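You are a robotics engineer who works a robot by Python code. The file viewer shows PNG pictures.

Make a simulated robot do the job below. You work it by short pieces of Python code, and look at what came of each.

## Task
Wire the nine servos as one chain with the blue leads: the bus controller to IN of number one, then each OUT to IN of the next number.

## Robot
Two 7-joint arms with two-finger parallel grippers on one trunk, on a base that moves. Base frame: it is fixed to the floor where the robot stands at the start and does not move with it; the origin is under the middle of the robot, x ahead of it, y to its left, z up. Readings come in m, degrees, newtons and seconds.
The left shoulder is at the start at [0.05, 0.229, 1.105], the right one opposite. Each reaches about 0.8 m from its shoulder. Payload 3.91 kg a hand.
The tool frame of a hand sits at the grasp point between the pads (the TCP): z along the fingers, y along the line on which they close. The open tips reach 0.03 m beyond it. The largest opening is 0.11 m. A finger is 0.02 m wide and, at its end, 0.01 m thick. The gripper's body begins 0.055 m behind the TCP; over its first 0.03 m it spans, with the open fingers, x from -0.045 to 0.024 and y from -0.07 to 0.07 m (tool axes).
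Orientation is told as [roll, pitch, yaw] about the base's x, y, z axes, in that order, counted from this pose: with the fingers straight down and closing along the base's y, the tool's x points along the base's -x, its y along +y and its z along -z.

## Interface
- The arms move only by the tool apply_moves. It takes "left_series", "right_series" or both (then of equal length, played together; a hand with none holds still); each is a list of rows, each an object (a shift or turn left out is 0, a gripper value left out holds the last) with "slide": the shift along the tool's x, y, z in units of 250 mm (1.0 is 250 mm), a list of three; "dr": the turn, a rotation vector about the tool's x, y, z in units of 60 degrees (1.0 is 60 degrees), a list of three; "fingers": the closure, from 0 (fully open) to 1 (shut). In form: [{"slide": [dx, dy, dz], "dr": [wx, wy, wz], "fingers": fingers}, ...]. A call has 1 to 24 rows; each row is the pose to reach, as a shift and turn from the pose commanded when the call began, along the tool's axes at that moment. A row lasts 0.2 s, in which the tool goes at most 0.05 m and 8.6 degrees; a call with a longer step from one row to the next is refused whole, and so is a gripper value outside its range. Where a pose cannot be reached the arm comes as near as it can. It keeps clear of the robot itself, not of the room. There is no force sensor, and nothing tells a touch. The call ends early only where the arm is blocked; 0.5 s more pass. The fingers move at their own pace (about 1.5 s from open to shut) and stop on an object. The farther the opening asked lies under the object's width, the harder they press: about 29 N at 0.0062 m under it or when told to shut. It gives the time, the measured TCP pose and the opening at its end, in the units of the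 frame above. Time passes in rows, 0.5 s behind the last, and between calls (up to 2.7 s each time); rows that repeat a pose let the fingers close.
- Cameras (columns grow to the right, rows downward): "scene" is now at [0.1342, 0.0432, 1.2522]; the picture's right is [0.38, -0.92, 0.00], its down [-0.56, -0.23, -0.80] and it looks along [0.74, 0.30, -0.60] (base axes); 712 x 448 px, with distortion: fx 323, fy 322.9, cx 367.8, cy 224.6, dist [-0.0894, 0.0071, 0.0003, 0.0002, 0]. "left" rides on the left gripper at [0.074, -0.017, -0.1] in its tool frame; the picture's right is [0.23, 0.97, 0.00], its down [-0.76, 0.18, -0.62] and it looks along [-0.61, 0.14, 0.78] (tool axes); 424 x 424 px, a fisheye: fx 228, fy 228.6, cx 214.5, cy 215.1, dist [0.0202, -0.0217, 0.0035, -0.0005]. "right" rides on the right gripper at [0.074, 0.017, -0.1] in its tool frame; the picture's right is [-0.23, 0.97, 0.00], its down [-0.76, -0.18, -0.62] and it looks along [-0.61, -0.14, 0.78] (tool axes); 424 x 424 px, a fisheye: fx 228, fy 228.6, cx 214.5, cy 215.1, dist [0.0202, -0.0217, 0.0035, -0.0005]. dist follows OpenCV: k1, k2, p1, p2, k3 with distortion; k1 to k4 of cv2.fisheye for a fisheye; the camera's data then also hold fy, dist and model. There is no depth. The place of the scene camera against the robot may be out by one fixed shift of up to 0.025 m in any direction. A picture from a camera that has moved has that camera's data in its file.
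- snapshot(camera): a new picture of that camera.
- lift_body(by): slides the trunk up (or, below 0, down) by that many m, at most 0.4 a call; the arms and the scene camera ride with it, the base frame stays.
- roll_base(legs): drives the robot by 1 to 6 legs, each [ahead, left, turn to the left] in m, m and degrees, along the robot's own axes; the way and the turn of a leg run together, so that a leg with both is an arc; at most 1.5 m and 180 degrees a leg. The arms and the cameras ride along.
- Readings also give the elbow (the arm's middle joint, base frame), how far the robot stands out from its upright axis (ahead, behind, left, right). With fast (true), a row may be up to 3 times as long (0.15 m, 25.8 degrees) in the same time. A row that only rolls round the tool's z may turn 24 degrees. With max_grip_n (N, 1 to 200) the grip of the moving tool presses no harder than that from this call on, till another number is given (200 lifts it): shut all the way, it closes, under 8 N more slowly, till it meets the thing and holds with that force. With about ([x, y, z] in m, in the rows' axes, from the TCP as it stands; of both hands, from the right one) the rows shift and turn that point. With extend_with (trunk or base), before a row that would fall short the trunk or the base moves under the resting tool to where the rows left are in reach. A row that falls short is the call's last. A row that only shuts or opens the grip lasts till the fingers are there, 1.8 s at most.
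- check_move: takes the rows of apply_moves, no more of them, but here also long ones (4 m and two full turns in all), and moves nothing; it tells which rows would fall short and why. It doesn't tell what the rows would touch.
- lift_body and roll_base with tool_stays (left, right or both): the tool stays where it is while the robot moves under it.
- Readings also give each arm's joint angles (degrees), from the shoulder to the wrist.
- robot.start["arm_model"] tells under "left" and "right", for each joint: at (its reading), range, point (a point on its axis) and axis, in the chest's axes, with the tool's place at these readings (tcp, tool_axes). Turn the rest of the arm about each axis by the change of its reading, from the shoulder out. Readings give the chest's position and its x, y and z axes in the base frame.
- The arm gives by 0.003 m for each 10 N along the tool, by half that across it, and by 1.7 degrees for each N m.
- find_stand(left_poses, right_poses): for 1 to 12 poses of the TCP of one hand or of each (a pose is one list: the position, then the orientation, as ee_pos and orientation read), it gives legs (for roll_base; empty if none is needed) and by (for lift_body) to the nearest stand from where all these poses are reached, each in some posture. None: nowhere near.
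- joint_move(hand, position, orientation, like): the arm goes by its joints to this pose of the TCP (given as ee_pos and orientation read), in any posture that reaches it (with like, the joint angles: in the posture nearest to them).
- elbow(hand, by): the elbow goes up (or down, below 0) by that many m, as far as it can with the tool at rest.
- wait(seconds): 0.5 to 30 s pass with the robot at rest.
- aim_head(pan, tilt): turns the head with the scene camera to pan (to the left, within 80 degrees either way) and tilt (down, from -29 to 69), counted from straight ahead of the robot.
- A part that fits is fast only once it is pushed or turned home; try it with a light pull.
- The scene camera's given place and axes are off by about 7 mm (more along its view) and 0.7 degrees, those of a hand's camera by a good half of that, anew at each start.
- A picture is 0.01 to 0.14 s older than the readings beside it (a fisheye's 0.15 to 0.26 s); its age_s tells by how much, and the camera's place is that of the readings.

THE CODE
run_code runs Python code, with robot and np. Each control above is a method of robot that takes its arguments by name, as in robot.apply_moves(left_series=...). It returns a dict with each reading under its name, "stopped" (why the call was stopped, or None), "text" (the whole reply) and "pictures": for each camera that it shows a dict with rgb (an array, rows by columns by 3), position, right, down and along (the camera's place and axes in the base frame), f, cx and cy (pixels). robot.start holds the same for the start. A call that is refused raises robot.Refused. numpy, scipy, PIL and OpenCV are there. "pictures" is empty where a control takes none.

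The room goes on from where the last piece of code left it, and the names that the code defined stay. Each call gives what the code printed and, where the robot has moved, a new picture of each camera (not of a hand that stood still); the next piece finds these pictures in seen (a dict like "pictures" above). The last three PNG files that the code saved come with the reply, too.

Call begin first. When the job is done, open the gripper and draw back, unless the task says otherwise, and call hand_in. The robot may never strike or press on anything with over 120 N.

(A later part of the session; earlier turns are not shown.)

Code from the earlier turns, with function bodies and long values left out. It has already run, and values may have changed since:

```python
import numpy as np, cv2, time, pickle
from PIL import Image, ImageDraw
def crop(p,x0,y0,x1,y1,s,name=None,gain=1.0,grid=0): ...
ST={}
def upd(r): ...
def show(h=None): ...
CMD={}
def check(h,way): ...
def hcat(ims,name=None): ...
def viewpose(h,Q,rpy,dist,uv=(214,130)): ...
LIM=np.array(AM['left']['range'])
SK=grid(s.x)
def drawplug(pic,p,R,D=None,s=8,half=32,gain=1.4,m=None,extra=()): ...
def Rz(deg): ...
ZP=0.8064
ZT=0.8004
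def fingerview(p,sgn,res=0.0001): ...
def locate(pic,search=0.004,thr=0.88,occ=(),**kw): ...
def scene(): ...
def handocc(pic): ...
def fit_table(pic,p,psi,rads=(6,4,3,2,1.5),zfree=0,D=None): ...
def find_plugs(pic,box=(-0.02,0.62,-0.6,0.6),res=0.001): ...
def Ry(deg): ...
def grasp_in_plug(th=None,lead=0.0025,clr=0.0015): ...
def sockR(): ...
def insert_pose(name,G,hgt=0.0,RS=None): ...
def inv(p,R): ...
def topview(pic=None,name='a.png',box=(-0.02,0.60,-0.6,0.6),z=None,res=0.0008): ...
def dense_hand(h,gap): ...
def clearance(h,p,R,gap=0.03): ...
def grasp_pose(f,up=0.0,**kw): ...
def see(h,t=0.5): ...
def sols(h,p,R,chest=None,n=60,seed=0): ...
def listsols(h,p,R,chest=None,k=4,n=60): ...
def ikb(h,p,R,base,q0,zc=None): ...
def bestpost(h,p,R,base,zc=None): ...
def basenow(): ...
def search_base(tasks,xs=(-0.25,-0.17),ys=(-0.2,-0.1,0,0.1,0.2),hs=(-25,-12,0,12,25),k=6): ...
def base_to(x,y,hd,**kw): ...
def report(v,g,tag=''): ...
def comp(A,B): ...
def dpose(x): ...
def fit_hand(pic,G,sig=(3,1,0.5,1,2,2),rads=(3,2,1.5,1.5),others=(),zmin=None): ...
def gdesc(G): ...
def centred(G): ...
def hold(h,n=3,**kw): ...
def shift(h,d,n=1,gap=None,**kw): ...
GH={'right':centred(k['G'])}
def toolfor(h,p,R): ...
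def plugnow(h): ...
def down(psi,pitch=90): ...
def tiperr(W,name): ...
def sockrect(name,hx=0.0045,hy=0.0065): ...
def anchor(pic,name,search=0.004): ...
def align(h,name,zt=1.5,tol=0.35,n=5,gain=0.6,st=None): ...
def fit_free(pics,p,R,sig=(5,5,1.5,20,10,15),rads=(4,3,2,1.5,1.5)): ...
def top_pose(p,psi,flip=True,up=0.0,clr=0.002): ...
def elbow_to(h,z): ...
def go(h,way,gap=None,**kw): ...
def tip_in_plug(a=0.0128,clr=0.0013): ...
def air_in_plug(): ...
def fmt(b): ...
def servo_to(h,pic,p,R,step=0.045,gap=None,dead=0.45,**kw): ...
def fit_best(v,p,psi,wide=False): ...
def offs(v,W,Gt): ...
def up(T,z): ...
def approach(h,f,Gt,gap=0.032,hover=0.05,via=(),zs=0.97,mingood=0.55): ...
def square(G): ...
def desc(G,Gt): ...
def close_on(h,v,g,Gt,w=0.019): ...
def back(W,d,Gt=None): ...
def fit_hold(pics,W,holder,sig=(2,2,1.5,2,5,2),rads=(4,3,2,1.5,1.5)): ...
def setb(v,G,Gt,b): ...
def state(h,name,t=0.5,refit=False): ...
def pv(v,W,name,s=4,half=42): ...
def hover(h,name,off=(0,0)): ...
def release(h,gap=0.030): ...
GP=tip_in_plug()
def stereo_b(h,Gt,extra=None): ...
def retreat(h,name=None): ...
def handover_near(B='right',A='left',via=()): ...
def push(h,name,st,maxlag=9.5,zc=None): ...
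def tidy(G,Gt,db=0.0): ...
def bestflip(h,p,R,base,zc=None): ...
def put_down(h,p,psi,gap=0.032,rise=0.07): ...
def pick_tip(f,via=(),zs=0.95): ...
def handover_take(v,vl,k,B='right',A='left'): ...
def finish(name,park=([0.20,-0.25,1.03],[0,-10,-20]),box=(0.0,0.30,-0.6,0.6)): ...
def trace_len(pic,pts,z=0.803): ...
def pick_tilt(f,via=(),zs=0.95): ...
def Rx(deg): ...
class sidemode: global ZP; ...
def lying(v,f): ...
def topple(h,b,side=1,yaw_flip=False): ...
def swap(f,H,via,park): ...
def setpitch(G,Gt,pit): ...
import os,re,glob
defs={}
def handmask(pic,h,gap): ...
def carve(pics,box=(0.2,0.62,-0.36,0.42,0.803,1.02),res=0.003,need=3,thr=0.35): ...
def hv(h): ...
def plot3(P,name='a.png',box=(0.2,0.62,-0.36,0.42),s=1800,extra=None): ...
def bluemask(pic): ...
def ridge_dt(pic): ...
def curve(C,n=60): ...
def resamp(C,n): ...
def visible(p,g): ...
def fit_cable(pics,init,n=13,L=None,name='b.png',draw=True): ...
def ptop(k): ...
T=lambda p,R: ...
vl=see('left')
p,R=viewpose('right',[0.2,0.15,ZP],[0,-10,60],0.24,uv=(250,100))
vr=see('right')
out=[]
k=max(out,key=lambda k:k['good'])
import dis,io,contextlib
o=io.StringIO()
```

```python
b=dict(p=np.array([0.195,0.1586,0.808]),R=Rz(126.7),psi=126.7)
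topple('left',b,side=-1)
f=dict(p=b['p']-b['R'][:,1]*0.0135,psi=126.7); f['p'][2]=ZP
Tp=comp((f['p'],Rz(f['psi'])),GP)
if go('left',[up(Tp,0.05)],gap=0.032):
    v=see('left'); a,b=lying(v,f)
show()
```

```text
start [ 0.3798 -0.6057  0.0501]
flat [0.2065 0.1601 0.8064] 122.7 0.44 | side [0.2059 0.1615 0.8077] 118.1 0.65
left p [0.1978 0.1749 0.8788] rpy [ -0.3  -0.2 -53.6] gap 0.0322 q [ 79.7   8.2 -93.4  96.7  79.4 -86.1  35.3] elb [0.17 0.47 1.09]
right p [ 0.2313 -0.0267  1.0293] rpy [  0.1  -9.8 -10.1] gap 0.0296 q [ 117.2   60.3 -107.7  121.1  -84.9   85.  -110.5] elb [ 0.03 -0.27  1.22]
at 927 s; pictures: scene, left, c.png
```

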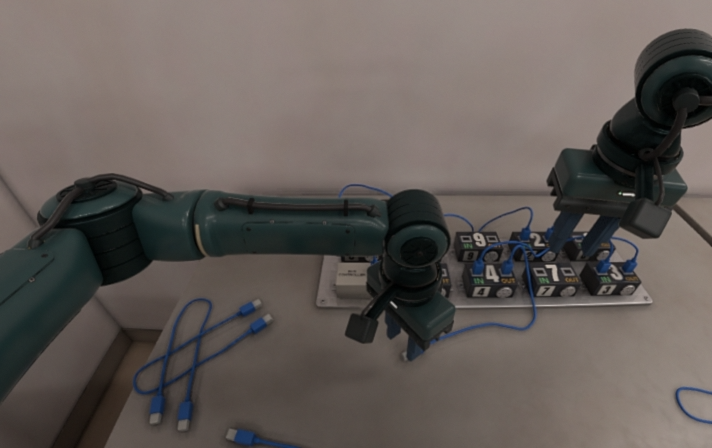

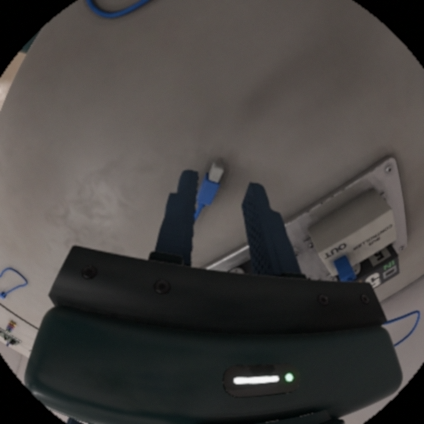

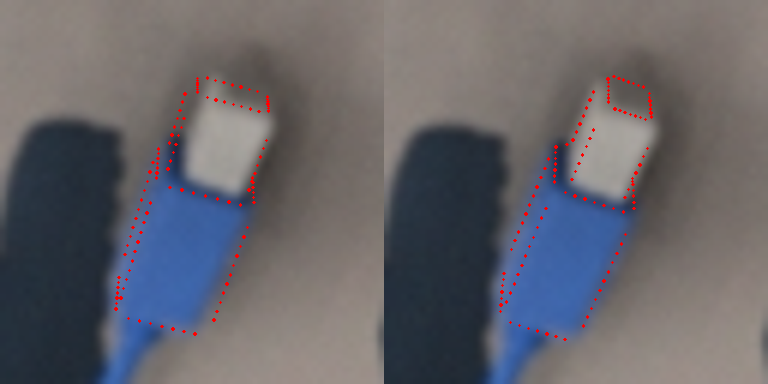

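```python
print(LIM)
b=dict(p=np.array([0.2059,0.1615,0.808]),R=Rz(118.1),psi=118.1)
topple('left',b,side=1,yaw_flip=True)
f=dict(p=b['p']+b['R'][:,1]*0.0135,psi=122); f['p'][2]=ZP
Tp=comp((f['p'],Rz(f['psi'])),GP)
if go('left',[up(Tp,0.05)],gap=0.032):
    v=see('left'); a,b=lying(v,f)
show()
```

```text
[[ -66.  170.]
 [ -23.  147.]
 [-147.  147.]
 [   2.  144.]
 [-164.  164.]
 [-115.  115.]
 [-172.  172.]]
start [-0.7519 -1.0266  0.3152]
flat [0.1965 0.154  0.8064] 117.3 0.7 | side [0.1944 0.1542 0.8077] 118.9 0.38
left p [0.1891 0.1665 0.8791] rpy [ -0.2   0.1 -57.9] gap 0.0321 q [ 81.5   6.5 -94.1  97.   81.2 -86.   32.8] elb [0.18 0.47 1.09]
right p [ 0.2313 -0.0267  1.0292] rpy [  0.1  -9.8 -10.1] gap 0.0296 q [ 117.9   60.2 -107.2  120.8  -83.9   85.8 -110.8] elb [ 0.02 -0.27  1.22]
at 940 s; pictures: scene, left, c.png
```

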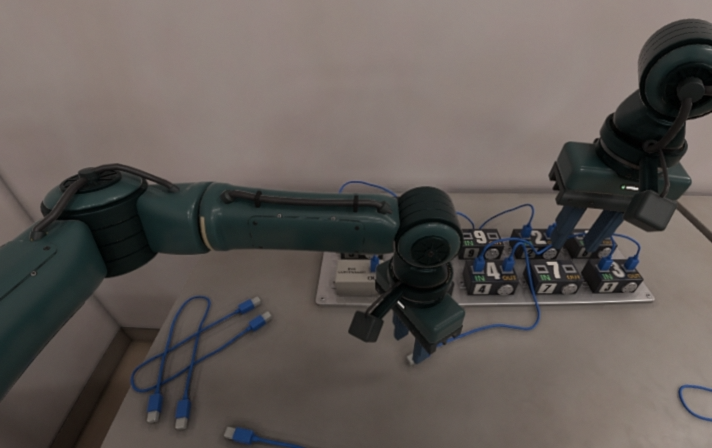

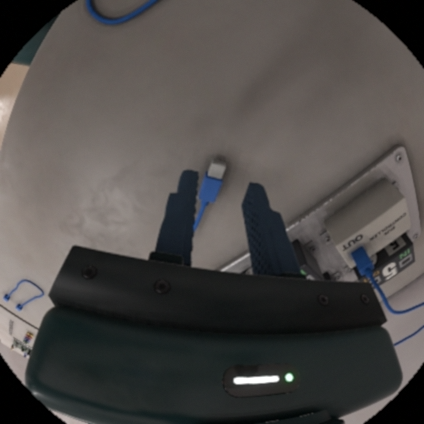

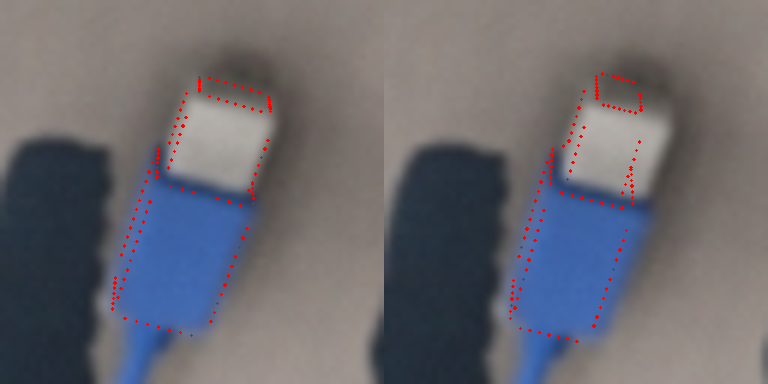

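```python
print(swap(a,[([0.20,0.165,0.90],down(122,25))],(),([0.14,0.46,1.03],[0,0,-60])))
show()
```

```text
posture (29, [75, 6, -96, 94, 75, -83, 27])
hover 2 [0.1967 0.1542 0.8064] 117.4 0.71
 at 0.014 0 [0.1969 0.1538 0.8064] 117.3 0.71 [-1.4 -0.1 14.8  0.3  0.1  0.3]
 at 0.0 0 [0.1964 0.1544 0.8064] 117.3 0.67 [-0.8  1.1  1.3 -0.2  0.3 -0.2]
 again 0.59 [-0.3 -0.2  0.5 -0.1  0.3 -0. ]
closed gap 0.0104 in hand [ 0.1  -0.28 -0.43  0.03  0.01  0.32] 0.71
 hand-over [ 1.36  0.84  0.19 -0.11  0.98  0.54] 1.0 [-24.   -2.   43.4   0.1  -0.6  -0.4]
 hand-over [1.27 1.15 0.51 0.53 0.15 0.79] 0.98 [-8.2  1.  18.6 -0.5  0.7 -0. ]
 hand-over [ 1.87  1.58  0.13  1.94 -0.73  1.  ] 0.79 [ 0.1  0.6  1.7 -1.5  0.8 -0.7]
 hand-over [ 1.98  1.63  0.17  1.59 -1.    0.97] 0.79 [-0.2 -0.4  0.9 -1.1  1.1 -0.7]
prior [ 0.36  0.   -0.22  0.   -1.1   0.  ]
mono [ 0.34  0.27 -0.29 -0.11 -0.58  0.16] 0.85
with left [-0.87 -0.26  1.29 -0.15 -1.38 -0.41] 0.71
set [-0.69 -0.02  0.96 -0.06 -0.73  0.11] 0.7878787878787878
True
left p [0.1374 0.4567 1.0278] rpy [  0.   -0.1 -60. ] gap 0.0315 q [ 93.3  65.8 -78.  133.6 101.4 -99.8   8.6] elb [0.01 0.72 1.16]
right p [0.2139 0.1431 0.9205] rpy [ -0.8  40.2 -58.2] gap 0.0136 q [  90.6   41.6 -106.   100.6  -51.3   61.2  -78.5] elb [ 0.12 -0.2   1.15]
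at 966 s; pictures: scene, right, left, a.png
```

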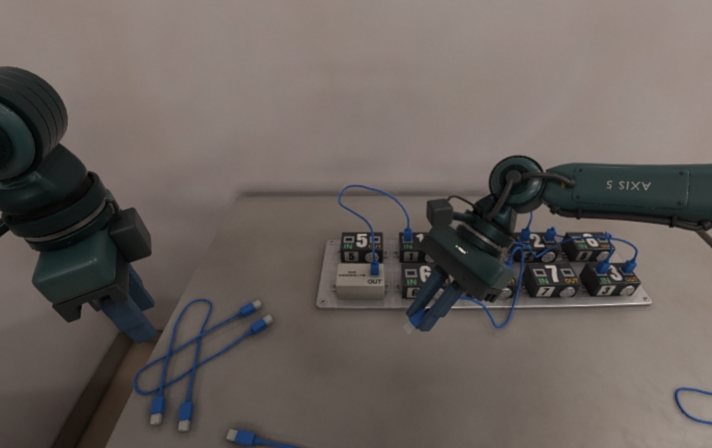

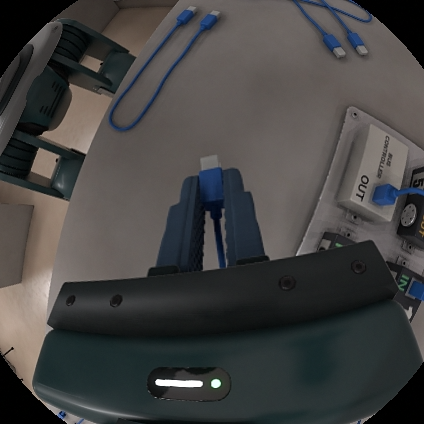

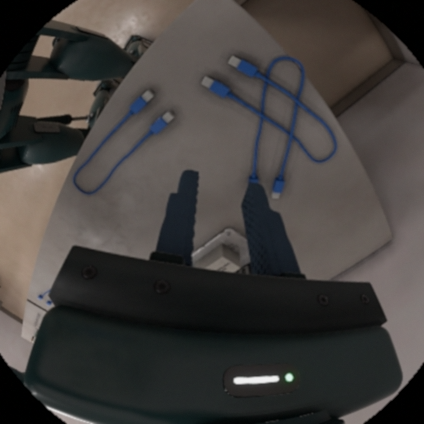

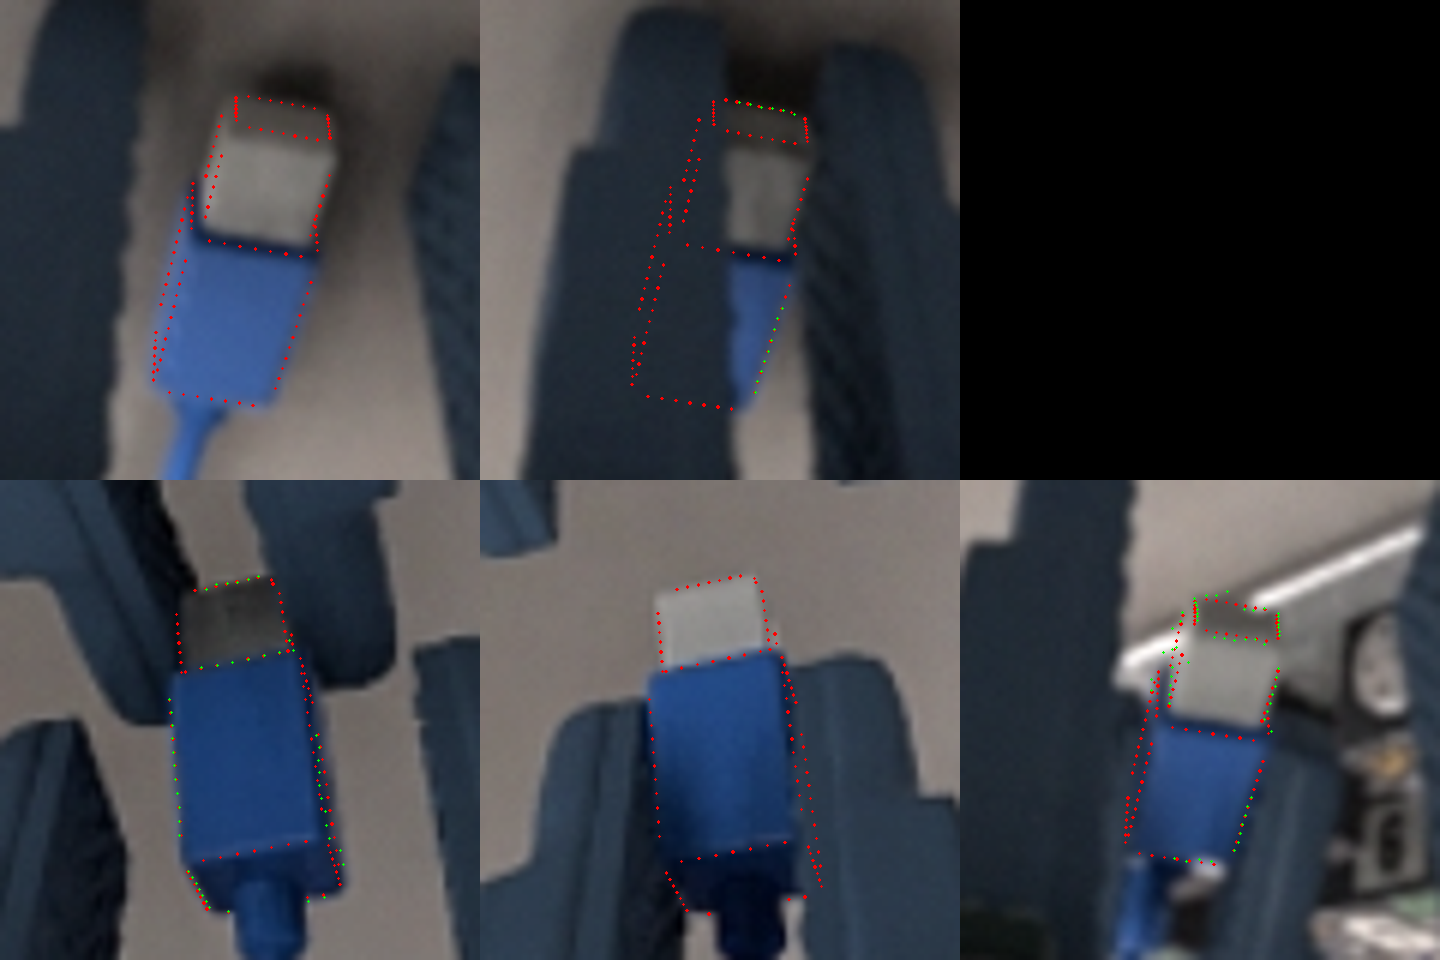

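```python
ok=go('right',[T([0.22,0.16,0.98],down(130,45)),T([0.32,0.19,0.985],down(150,65)),T([0.40,0.24,0.965],down(172,87))],step=0.03)
print(ok); v=see('right'); s=scene(); vl=see('left'); show()
hcat([crop(v,0,0,424,280,2,gain=1.4),crop(s,300,130,620,340,2.6,gain=1.4)],'a.png')
```

```text
True
left p [0.1375 0.4566 1.0274] rpy [ -0.    0.2 -59.9] gap 0.0315 q [ 96.2  65.8 -81.3 133.6 101.6 -98.7   8.6] elb [0.01 0.73 1.17]
right p [0.3912 0.2404 0.9996] rpy [ -0.1 -22.6  -7.8] gap 0.0136 q [ 107.7    2.4 -112.5   71.5  -88.4   70.1 -102.5] elb [ 0.17 -0.    1.24]
at 971 s; pictures: scene, right, a.png
```

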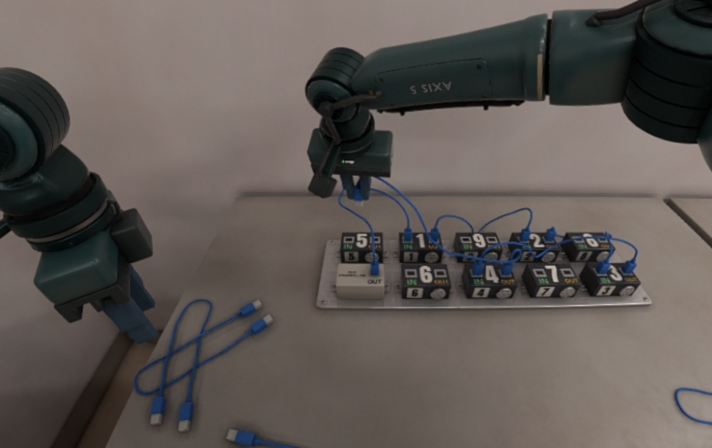

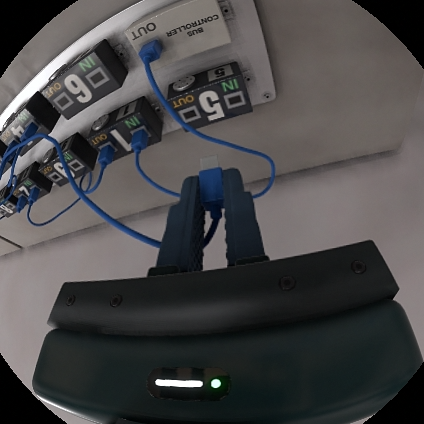

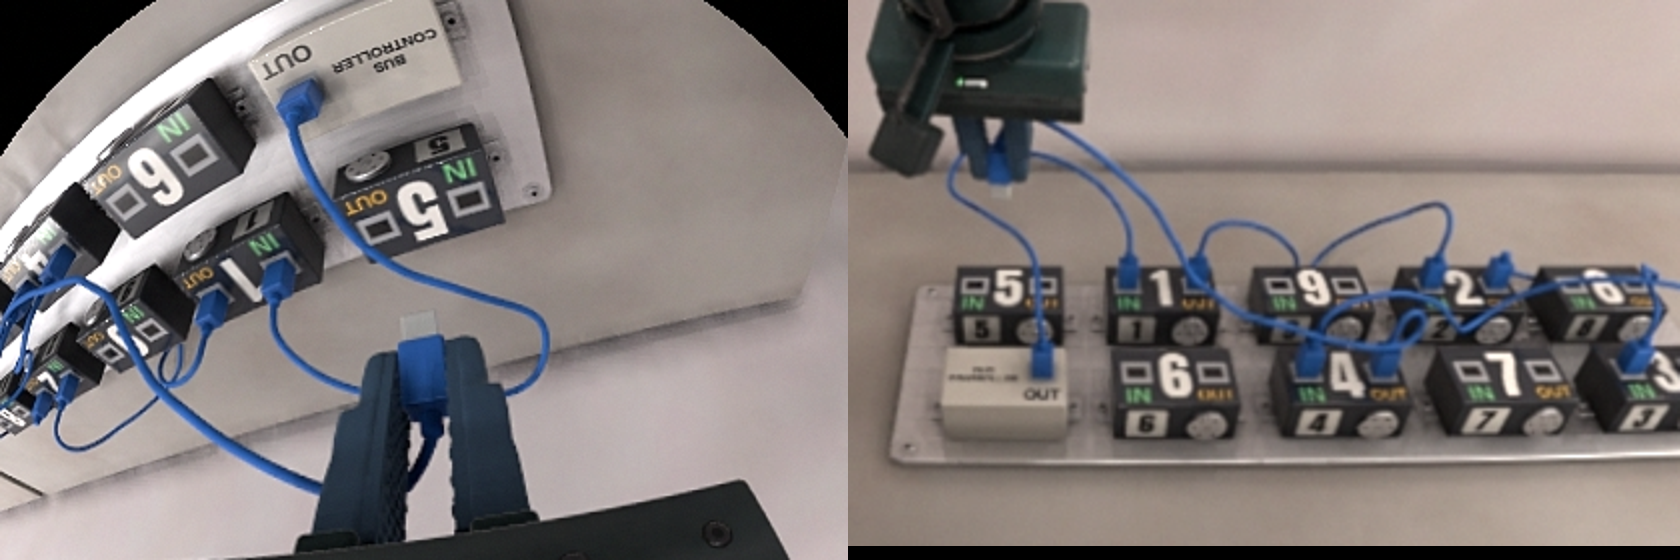

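```python
def heldtop(h='right'):
    v=see(h); W=comp((v['Tp'],v['TR']),GH[h]); return W[0]-W[1][:,0]*0.034
V=[s,hv('right'),hv('left')]; ht=heldtop(); print(ht)
C5=fit_cable(V,[ptop('4o'),(0.345,-0.03,0.90),(0.33,-0.045,0.895),(0.315,-0.02,0.885),(0.32,0.035,0.885),(0.34,0.10,0.91),(0.38,0.16,0.98),(0.40,0.21,1.015),ht],n=17)
hcat([crop(s,440,220,560,300,7,gain=1.5),crop(V[1],0,90,100,200,6,gain=1.5)],'a.png')
```

```text
[0.4009 0.2399 0.9996]
len 0.416
[[0.336, -0.018, 0.88], [0.332, -0.02, 0.905], [0.312, -0.017, 0.918], [0.319, -0.014, 0.892], [0.332, 0.002, 0.877], [0.332, 0.027, 0.883], [0.332, 0.05, 0.892], [0.333, 0.074, 0.901], [0.35, 0.095, 0.897], [0.356, 0.112, 0.916], [0.359, 0.128, 0.937], [0.367, 0.14, 0.958], [0.374, 0.155, 0.975], [0.381, 0.173, 0.99], [0.385, 0.193, 1.004], [0.4, 0.213, 1.008], [0.401, 0.24, 1.0]]
at 973 s; pictures: scene, b.png, a.png
```

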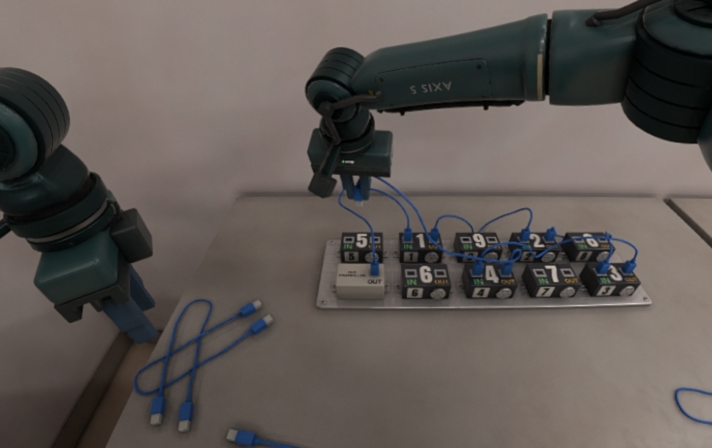

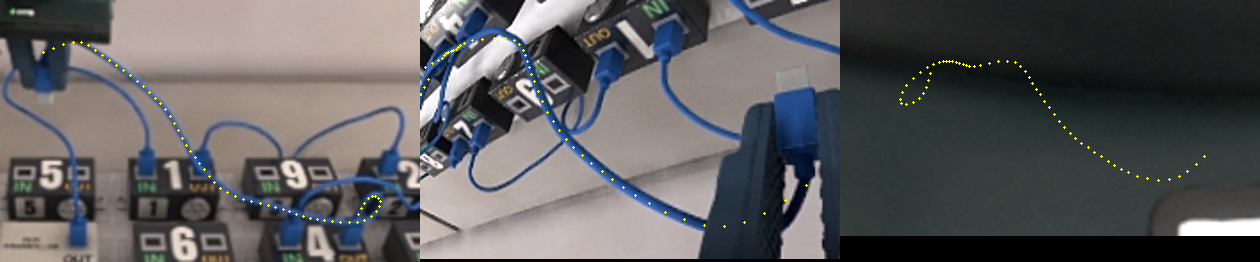

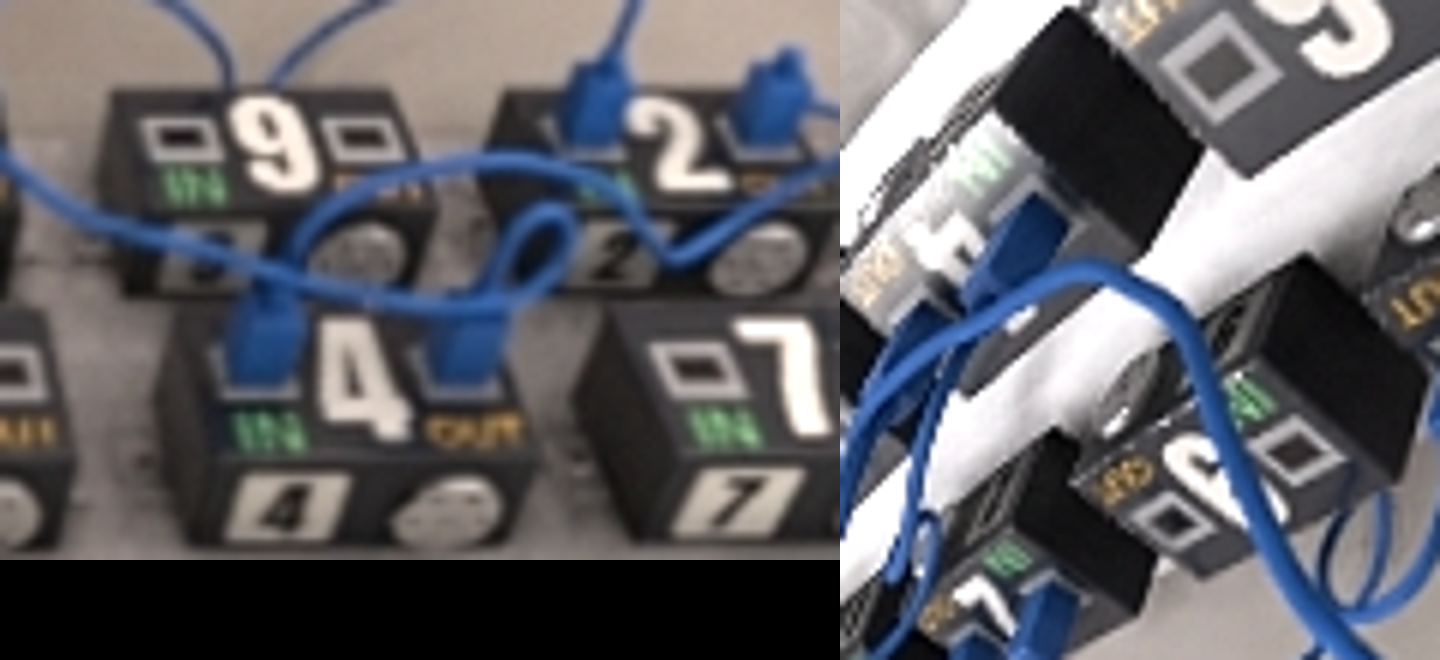

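```python
way=[T([0.33,0.17,1.02],down(150,60)),T([0.27,0.10,1.08],down(140,45)),T([0.24,0.0,1.11],down(140,40))]
print(check('right',way))
ok=go('right',way,step=0.03); s=scene(); v=hv('right'); show()
hcat([crop(v,0,0,424,280,1.8,gain=1.4),crop(s,380,80,660,330,3,gain=1.4)],'a.png')
```

```text
every row is in reach
left p [0.1375 0.4565 1.0274] rpy [ -0.    0.2 -59.9] gap 0.0315 q [ 96.2  65.8 -81.3 133.6 101.6 -98.7   8.6] elb [0.01 0.73 1.17]
right p [ 0.2544 -0.0137  1.1399] rpy [ -0.1  24.4 -40.2] gap 0.0136 q [ 117.8   48.2 -101.4   85.2  -47.8  105.3  -96.9] elb [ 0.07 -0.23  1.25]
at 978 s; pictures: scene, right, a.png
```

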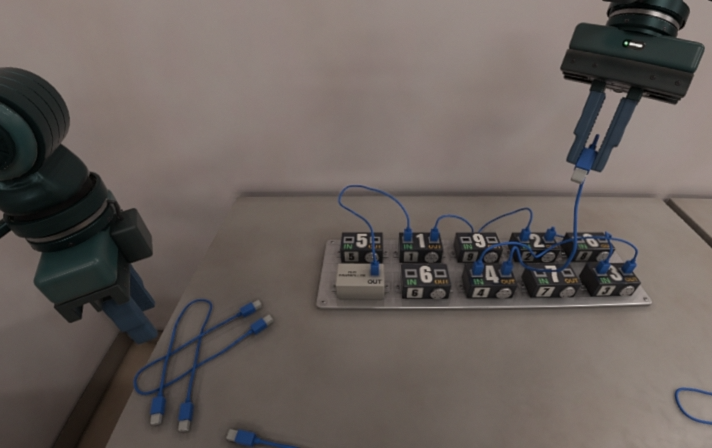

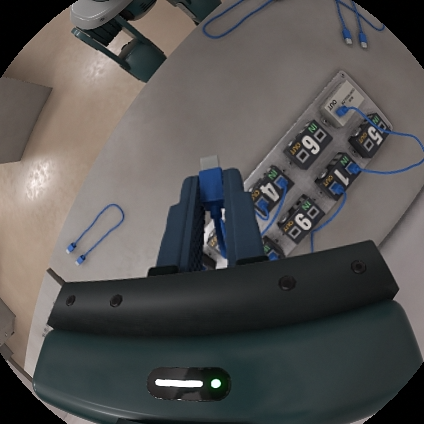

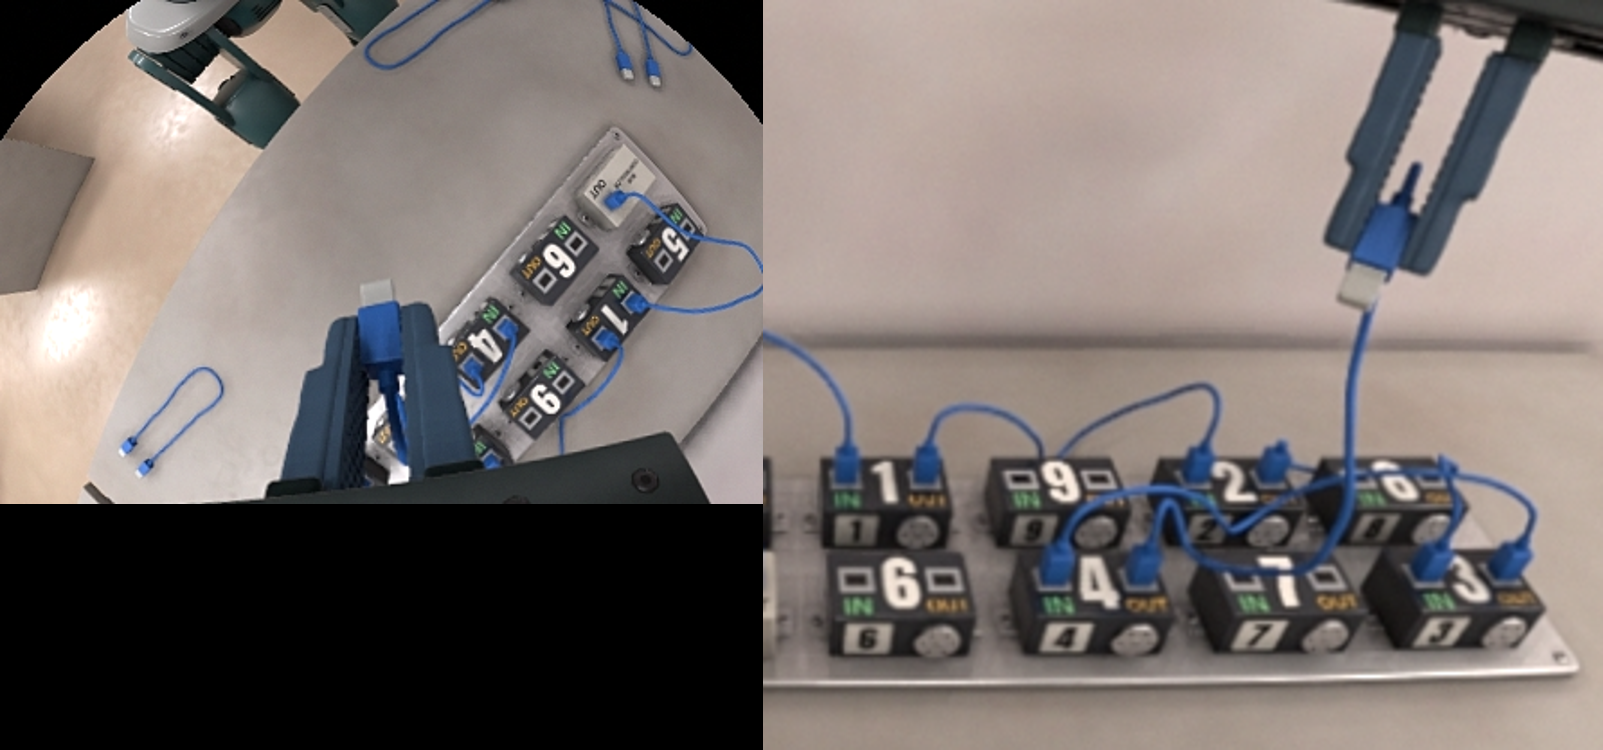

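```python
upd(robot.lift_body(by=0.06)); CMD.clear()
way=[T([0.33,-0.01,1.195],down(140,40))]
print(check('right',way))
ok=go('right',way,step=0.02); s=scene(); show(); print(ST['chest'][2])
crop(s,380,40,660,380,2.6,'a.png',gain=1.4)
```

```text
every row is in reach
left p [0.1366 0.4564 1.0869] rpy [ -0.    0.2 -59.9] gap 0.0315 q [ 96.4  65.7 -81.1 133.5 101.9 -98.9   8.6] elb [0.01 0.73 1.23]
right p [ 0.3425 -0.0237  1.224 ] rpy [  0.2  24.4 -40. ] gap 0.0136 q [ 113.9   31.7 -100.4   51.3  -52.3  115.2 -112.1] elb [ 0.12 -0.15  1.32]
1.2076
at 980 s; pictures: scene, right, left, a.png
```

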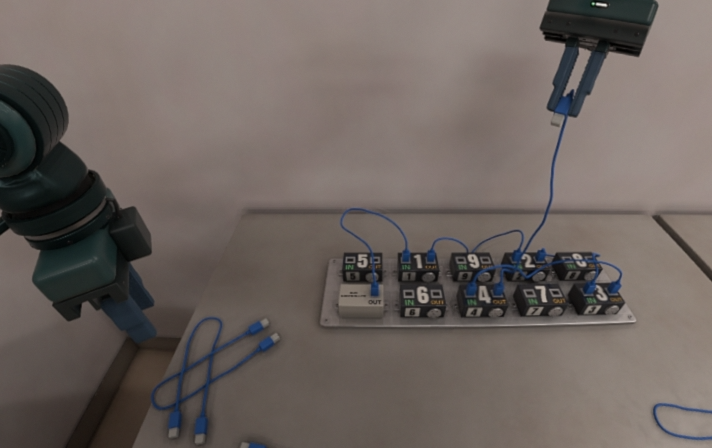

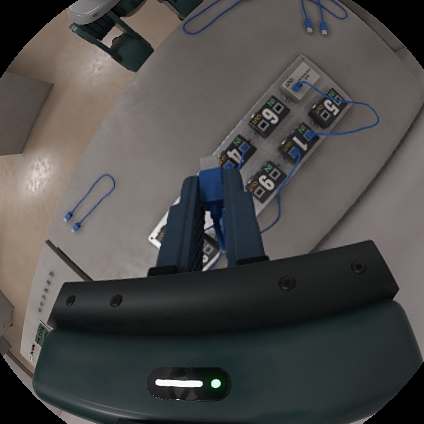

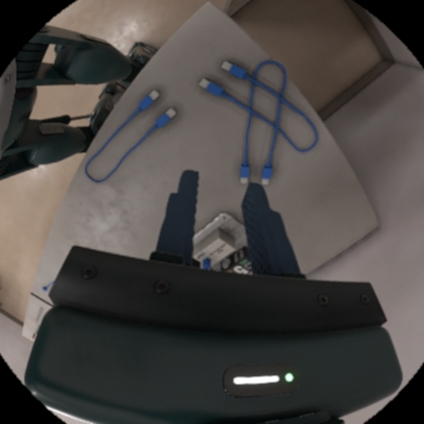

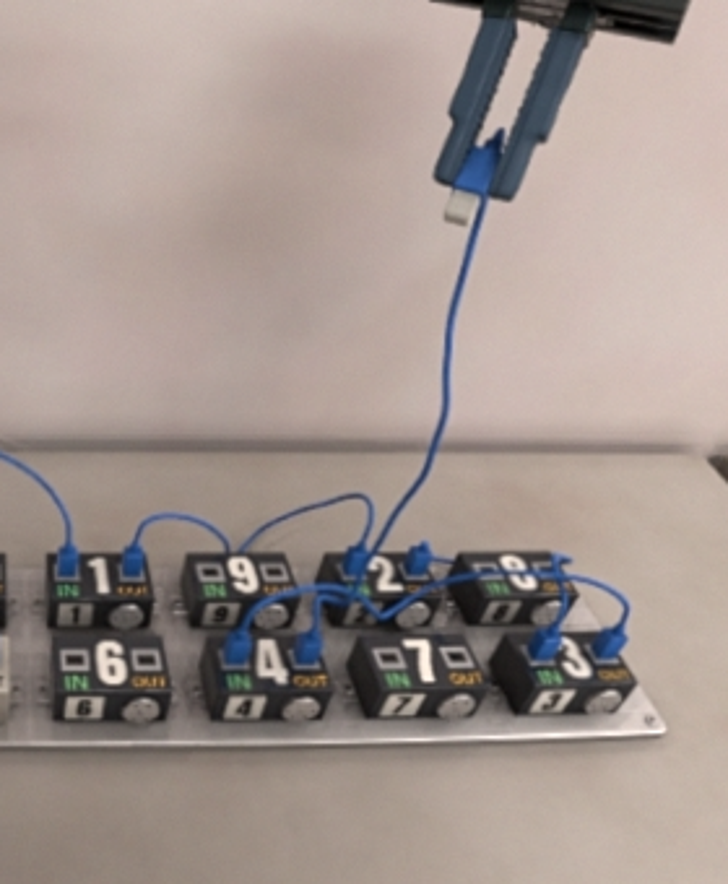

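```python
way=[T([0.41,0.05,1.16],down(155,65)),T([0.44,0.14,1.10],down(170,85))]
print(check('right',way))
ok=go('right',way,step=0.025); print(ok,ST['chest'][2])
if ok:
    upd(robot.lift_body(by=-0.075)); CMD.clear()
    ok=go('right',[T([0.43,0.24,0.97],down(179))],step=0.025)
s=scene(); v=hv('right'); show(); print(ST['chest'][2])
hcat([crop(v,0,0,424,280,1.8,gain=1.4),crop(s,300,120,620,330,2.8,gain=1.4)],'a.png')
```

```text
every row is in reach
True 1.2092
left p [0.1369 0.4572 1.012 ] rpy [ -0.    0.2 -59.9] gap 0.0315 q [ 96.   65.8 -81.1 133.6 101.6 -98.7   8.6] elb [0.01 0.73 1.15]
right p [0.4201 0.2379 1.0016] rpy [  0.  -25.7  -1.2] gap 0.0136 q [ 106.9    3.1 -110.5   67.   -90.4   67.9 -113. ] elb [ 0.17 -0.01  1.22]
1.1349
at 989 s; pictures: scene, right, left, a.png
```

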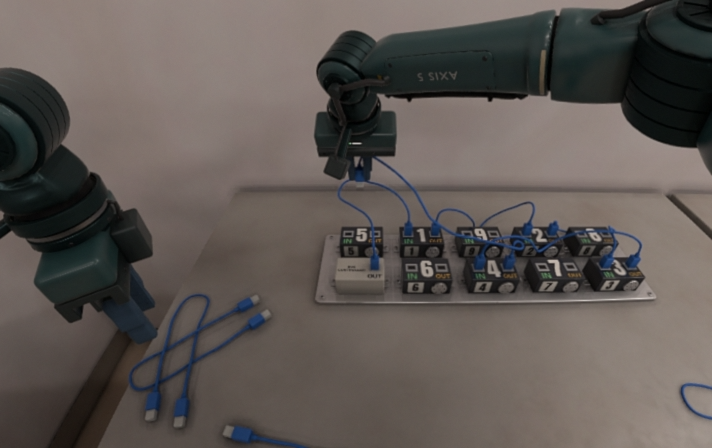

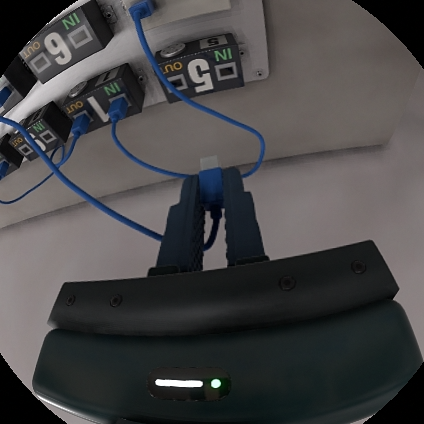

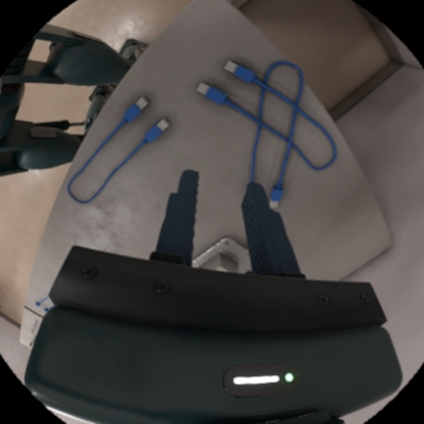

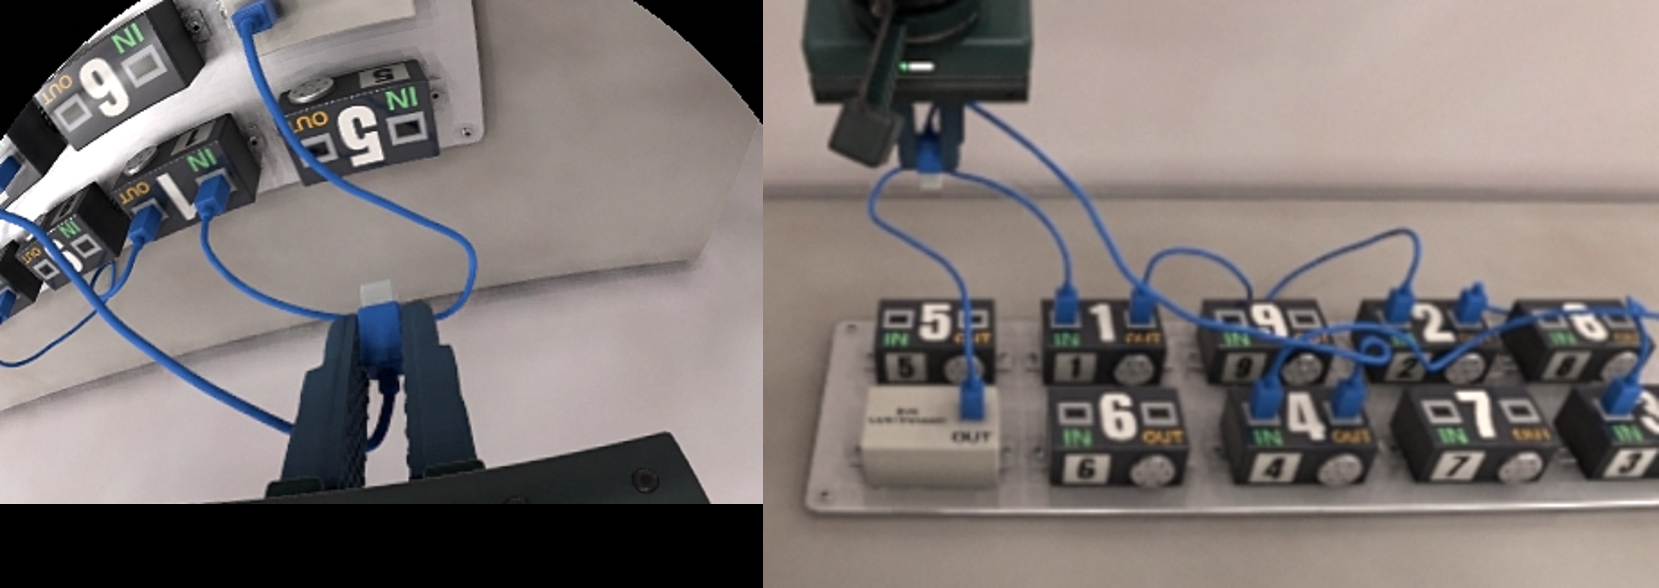

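```python
ok=go('right',[T([0.415,0.27,0.935],sockR()),T([0.415,0.272,0.893],sockR()),T(SK['5i']+[0,0,0.04],sockR())],step=0.015)
print(ok); v,W,e=state('right','5i',refit=True); hcat([pv(v,W,'5i'),crop(v,50,40,330,290,3,gain=1.4)],'a.png'); show()
print(clearance('right',*T(SK['5i'],sockR()),gap=0.014))
```

```text
True
  loc 6 tip [-0.05  0.97 27.76] [-0.07 -0.44 -0.05] gap 0.0136  slip -0.00 good 0.33
left p [0.1368 0.4571 1.0119] rpy [ -0.    0.2 -59.9] gap 0.0315 q [ 95.9  65.8 -81.1 133.6 101.6 -98.7   8.6] elb [0.01 0.73 1.15]
right p [0.4188 0.2657 0.9209] rpy [ -0.1 -26.2  -1.2] gap 0.0136 q [  98.8   -2.7 -114.5   62.6  -96.1   62.1 -108. ] elb [0.18 0.03 1.17]
[0.0029 0.0721 0.0843]
at 995 s; pictures: scene, right, a.png
```

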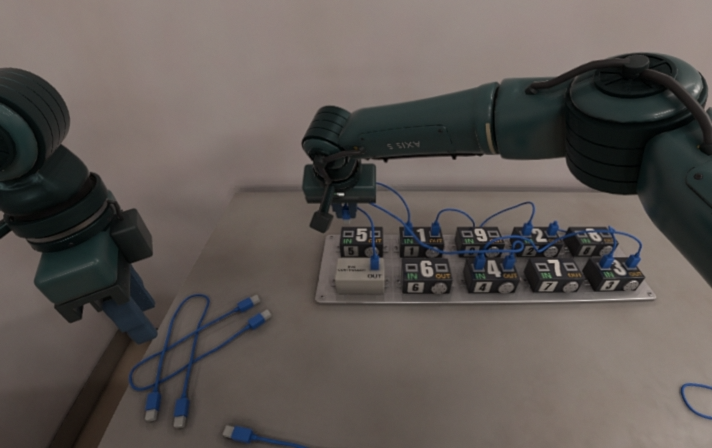

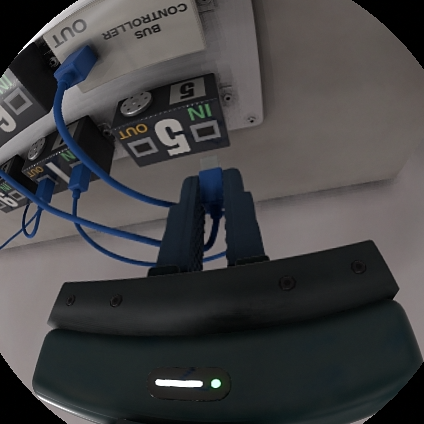

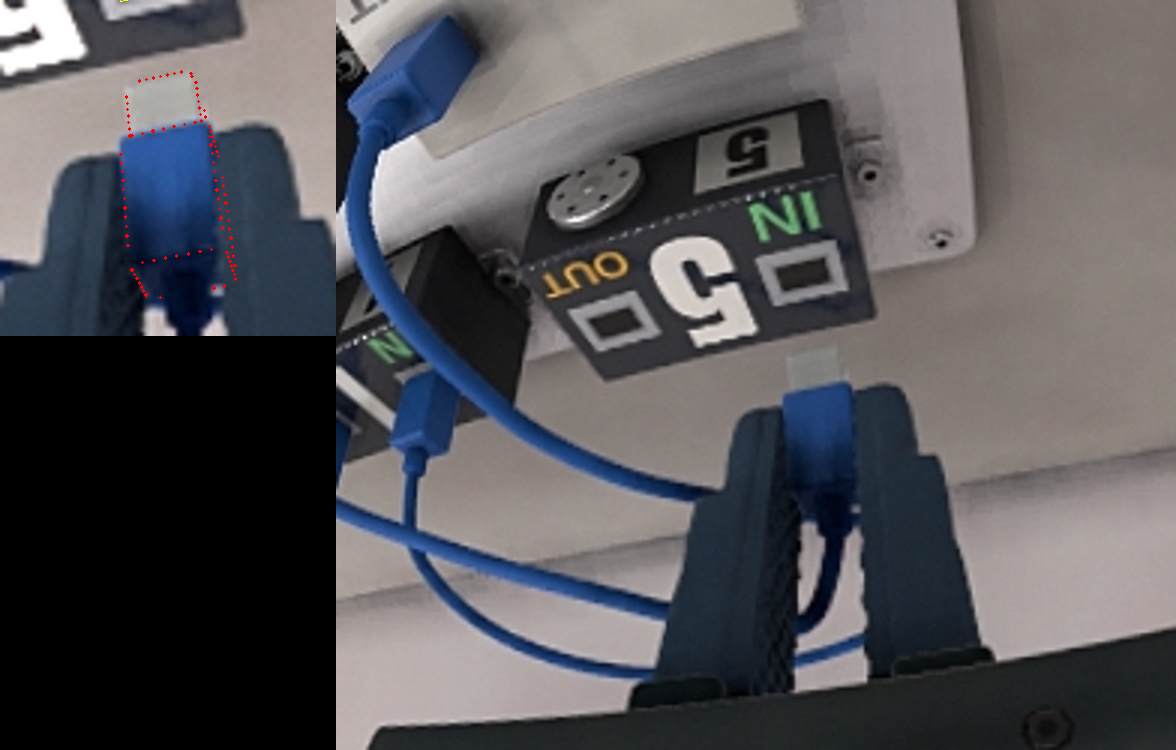

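```python
st=hover('right','5i'); v,W,e=st
hcat([drawplug(v,*W,half=30,s=12,extra=[sockrect('5i')]) if False else pv(v,W,'5i').resize((672,672),Image.BICUBIC),crop(v,50,40,330,290,2.7,gain=1.4)],'a.png')
```

```text
loc 6 tip [ 0.08 -0.18 12.57] [-0.06  0.1  -0.07] gap 0.0136  slip 0.03 good 0.55
  loc 4 tip [-0.1  -1.16  3.24] [-0.06  0.05 -0.1 ] gap 0.0136  slip 0.12 good 0.63
  loc 4 tip [-0.09 -0.13  1.95] [-0.03  0.06 -0.08] gap 0.0136
at 999 s; pictures: scene, right, a.png
```

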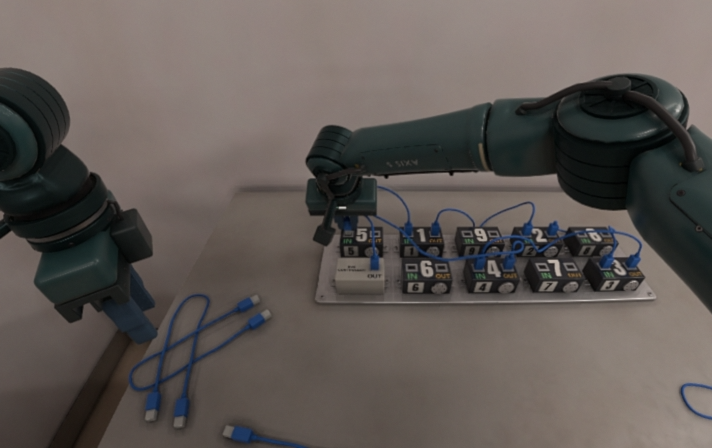

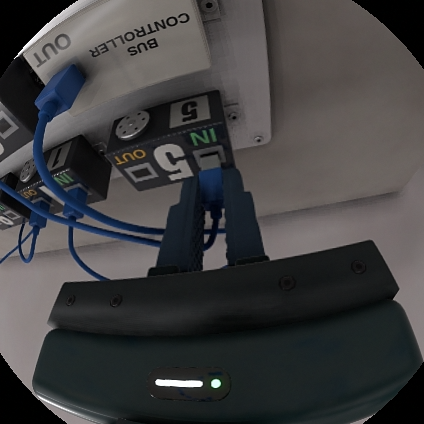

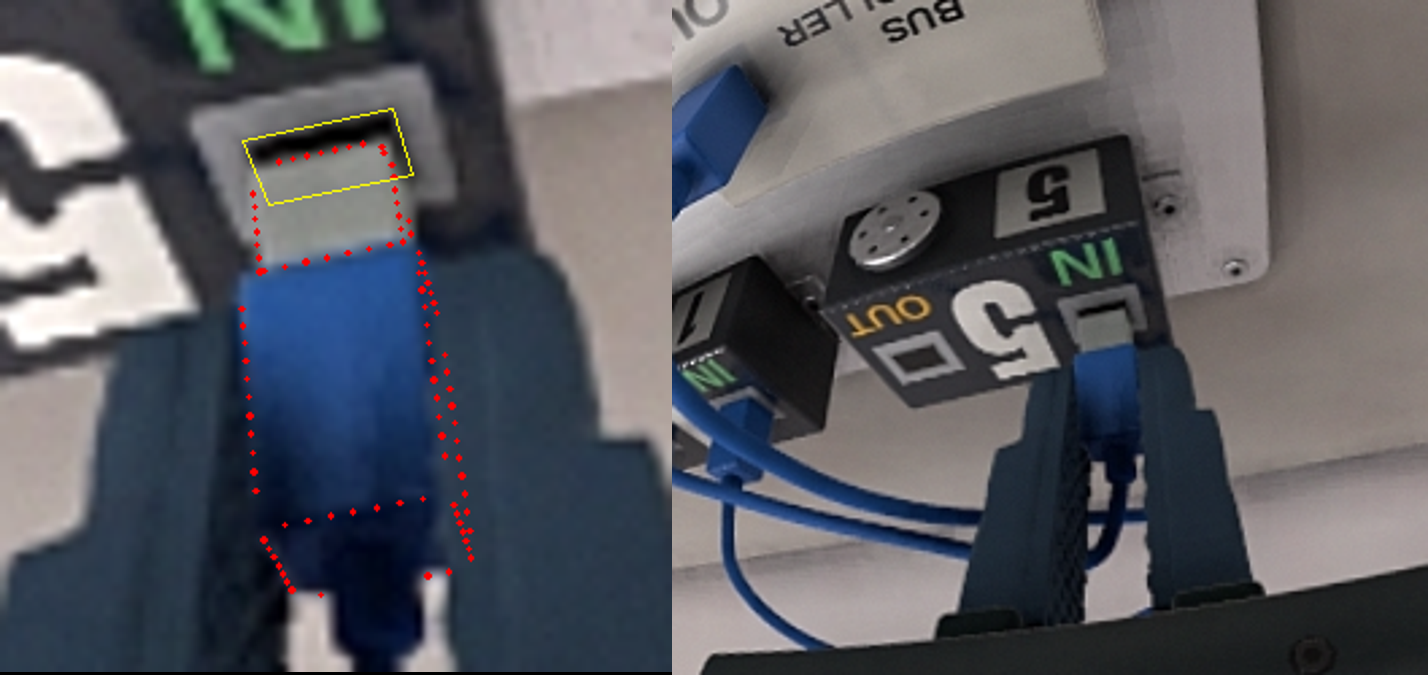

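```python
ok=push('right','5i',st); print(ok)
```

```text
loc 2 tip [ 0.45  0.11 -3.16] [-0.05 -0.28 -0.12] gap 0.0136  slip 0.00 good 0.57
  loc 2 tip [ 0.54  0.11 -6.98] [-0.03 -0.16 -0.04] gap 0.0136  slip 0.02 good 0.93
  loc 2 tip [ 0.68  0.08 -8.7 ] [-0.1  -0.36 -0.08] gap 0.0136  slip 0.02 good 0.83
  loc 3 tip [ -0.08   0.43 -12.03] [-0.05 -0.35 -0.1 ] gap 0.0136  slip 0.02 good 1.00
  loc 3 tip [  0.1    0.41 -12.82] [-0.16 -0.36 -0.18] gap 0.0136  slip 0.20 good 1.00
  loc 3 tip [  0.13   0.39 -12.92] [-0.06 -0.48 -0.08] gap 0.0136  slip 0.15 good 1.00
lag 8.3 depth -13.07 home True
  loc 3 tip [ -0.12   0.46 -12.75] [-0.08  0.03 -0.15] gap 0.0136  slip 0.11 good 1.00
holds under a light pull True
True
at 1010 s; pictures: scene, right, a.png
```

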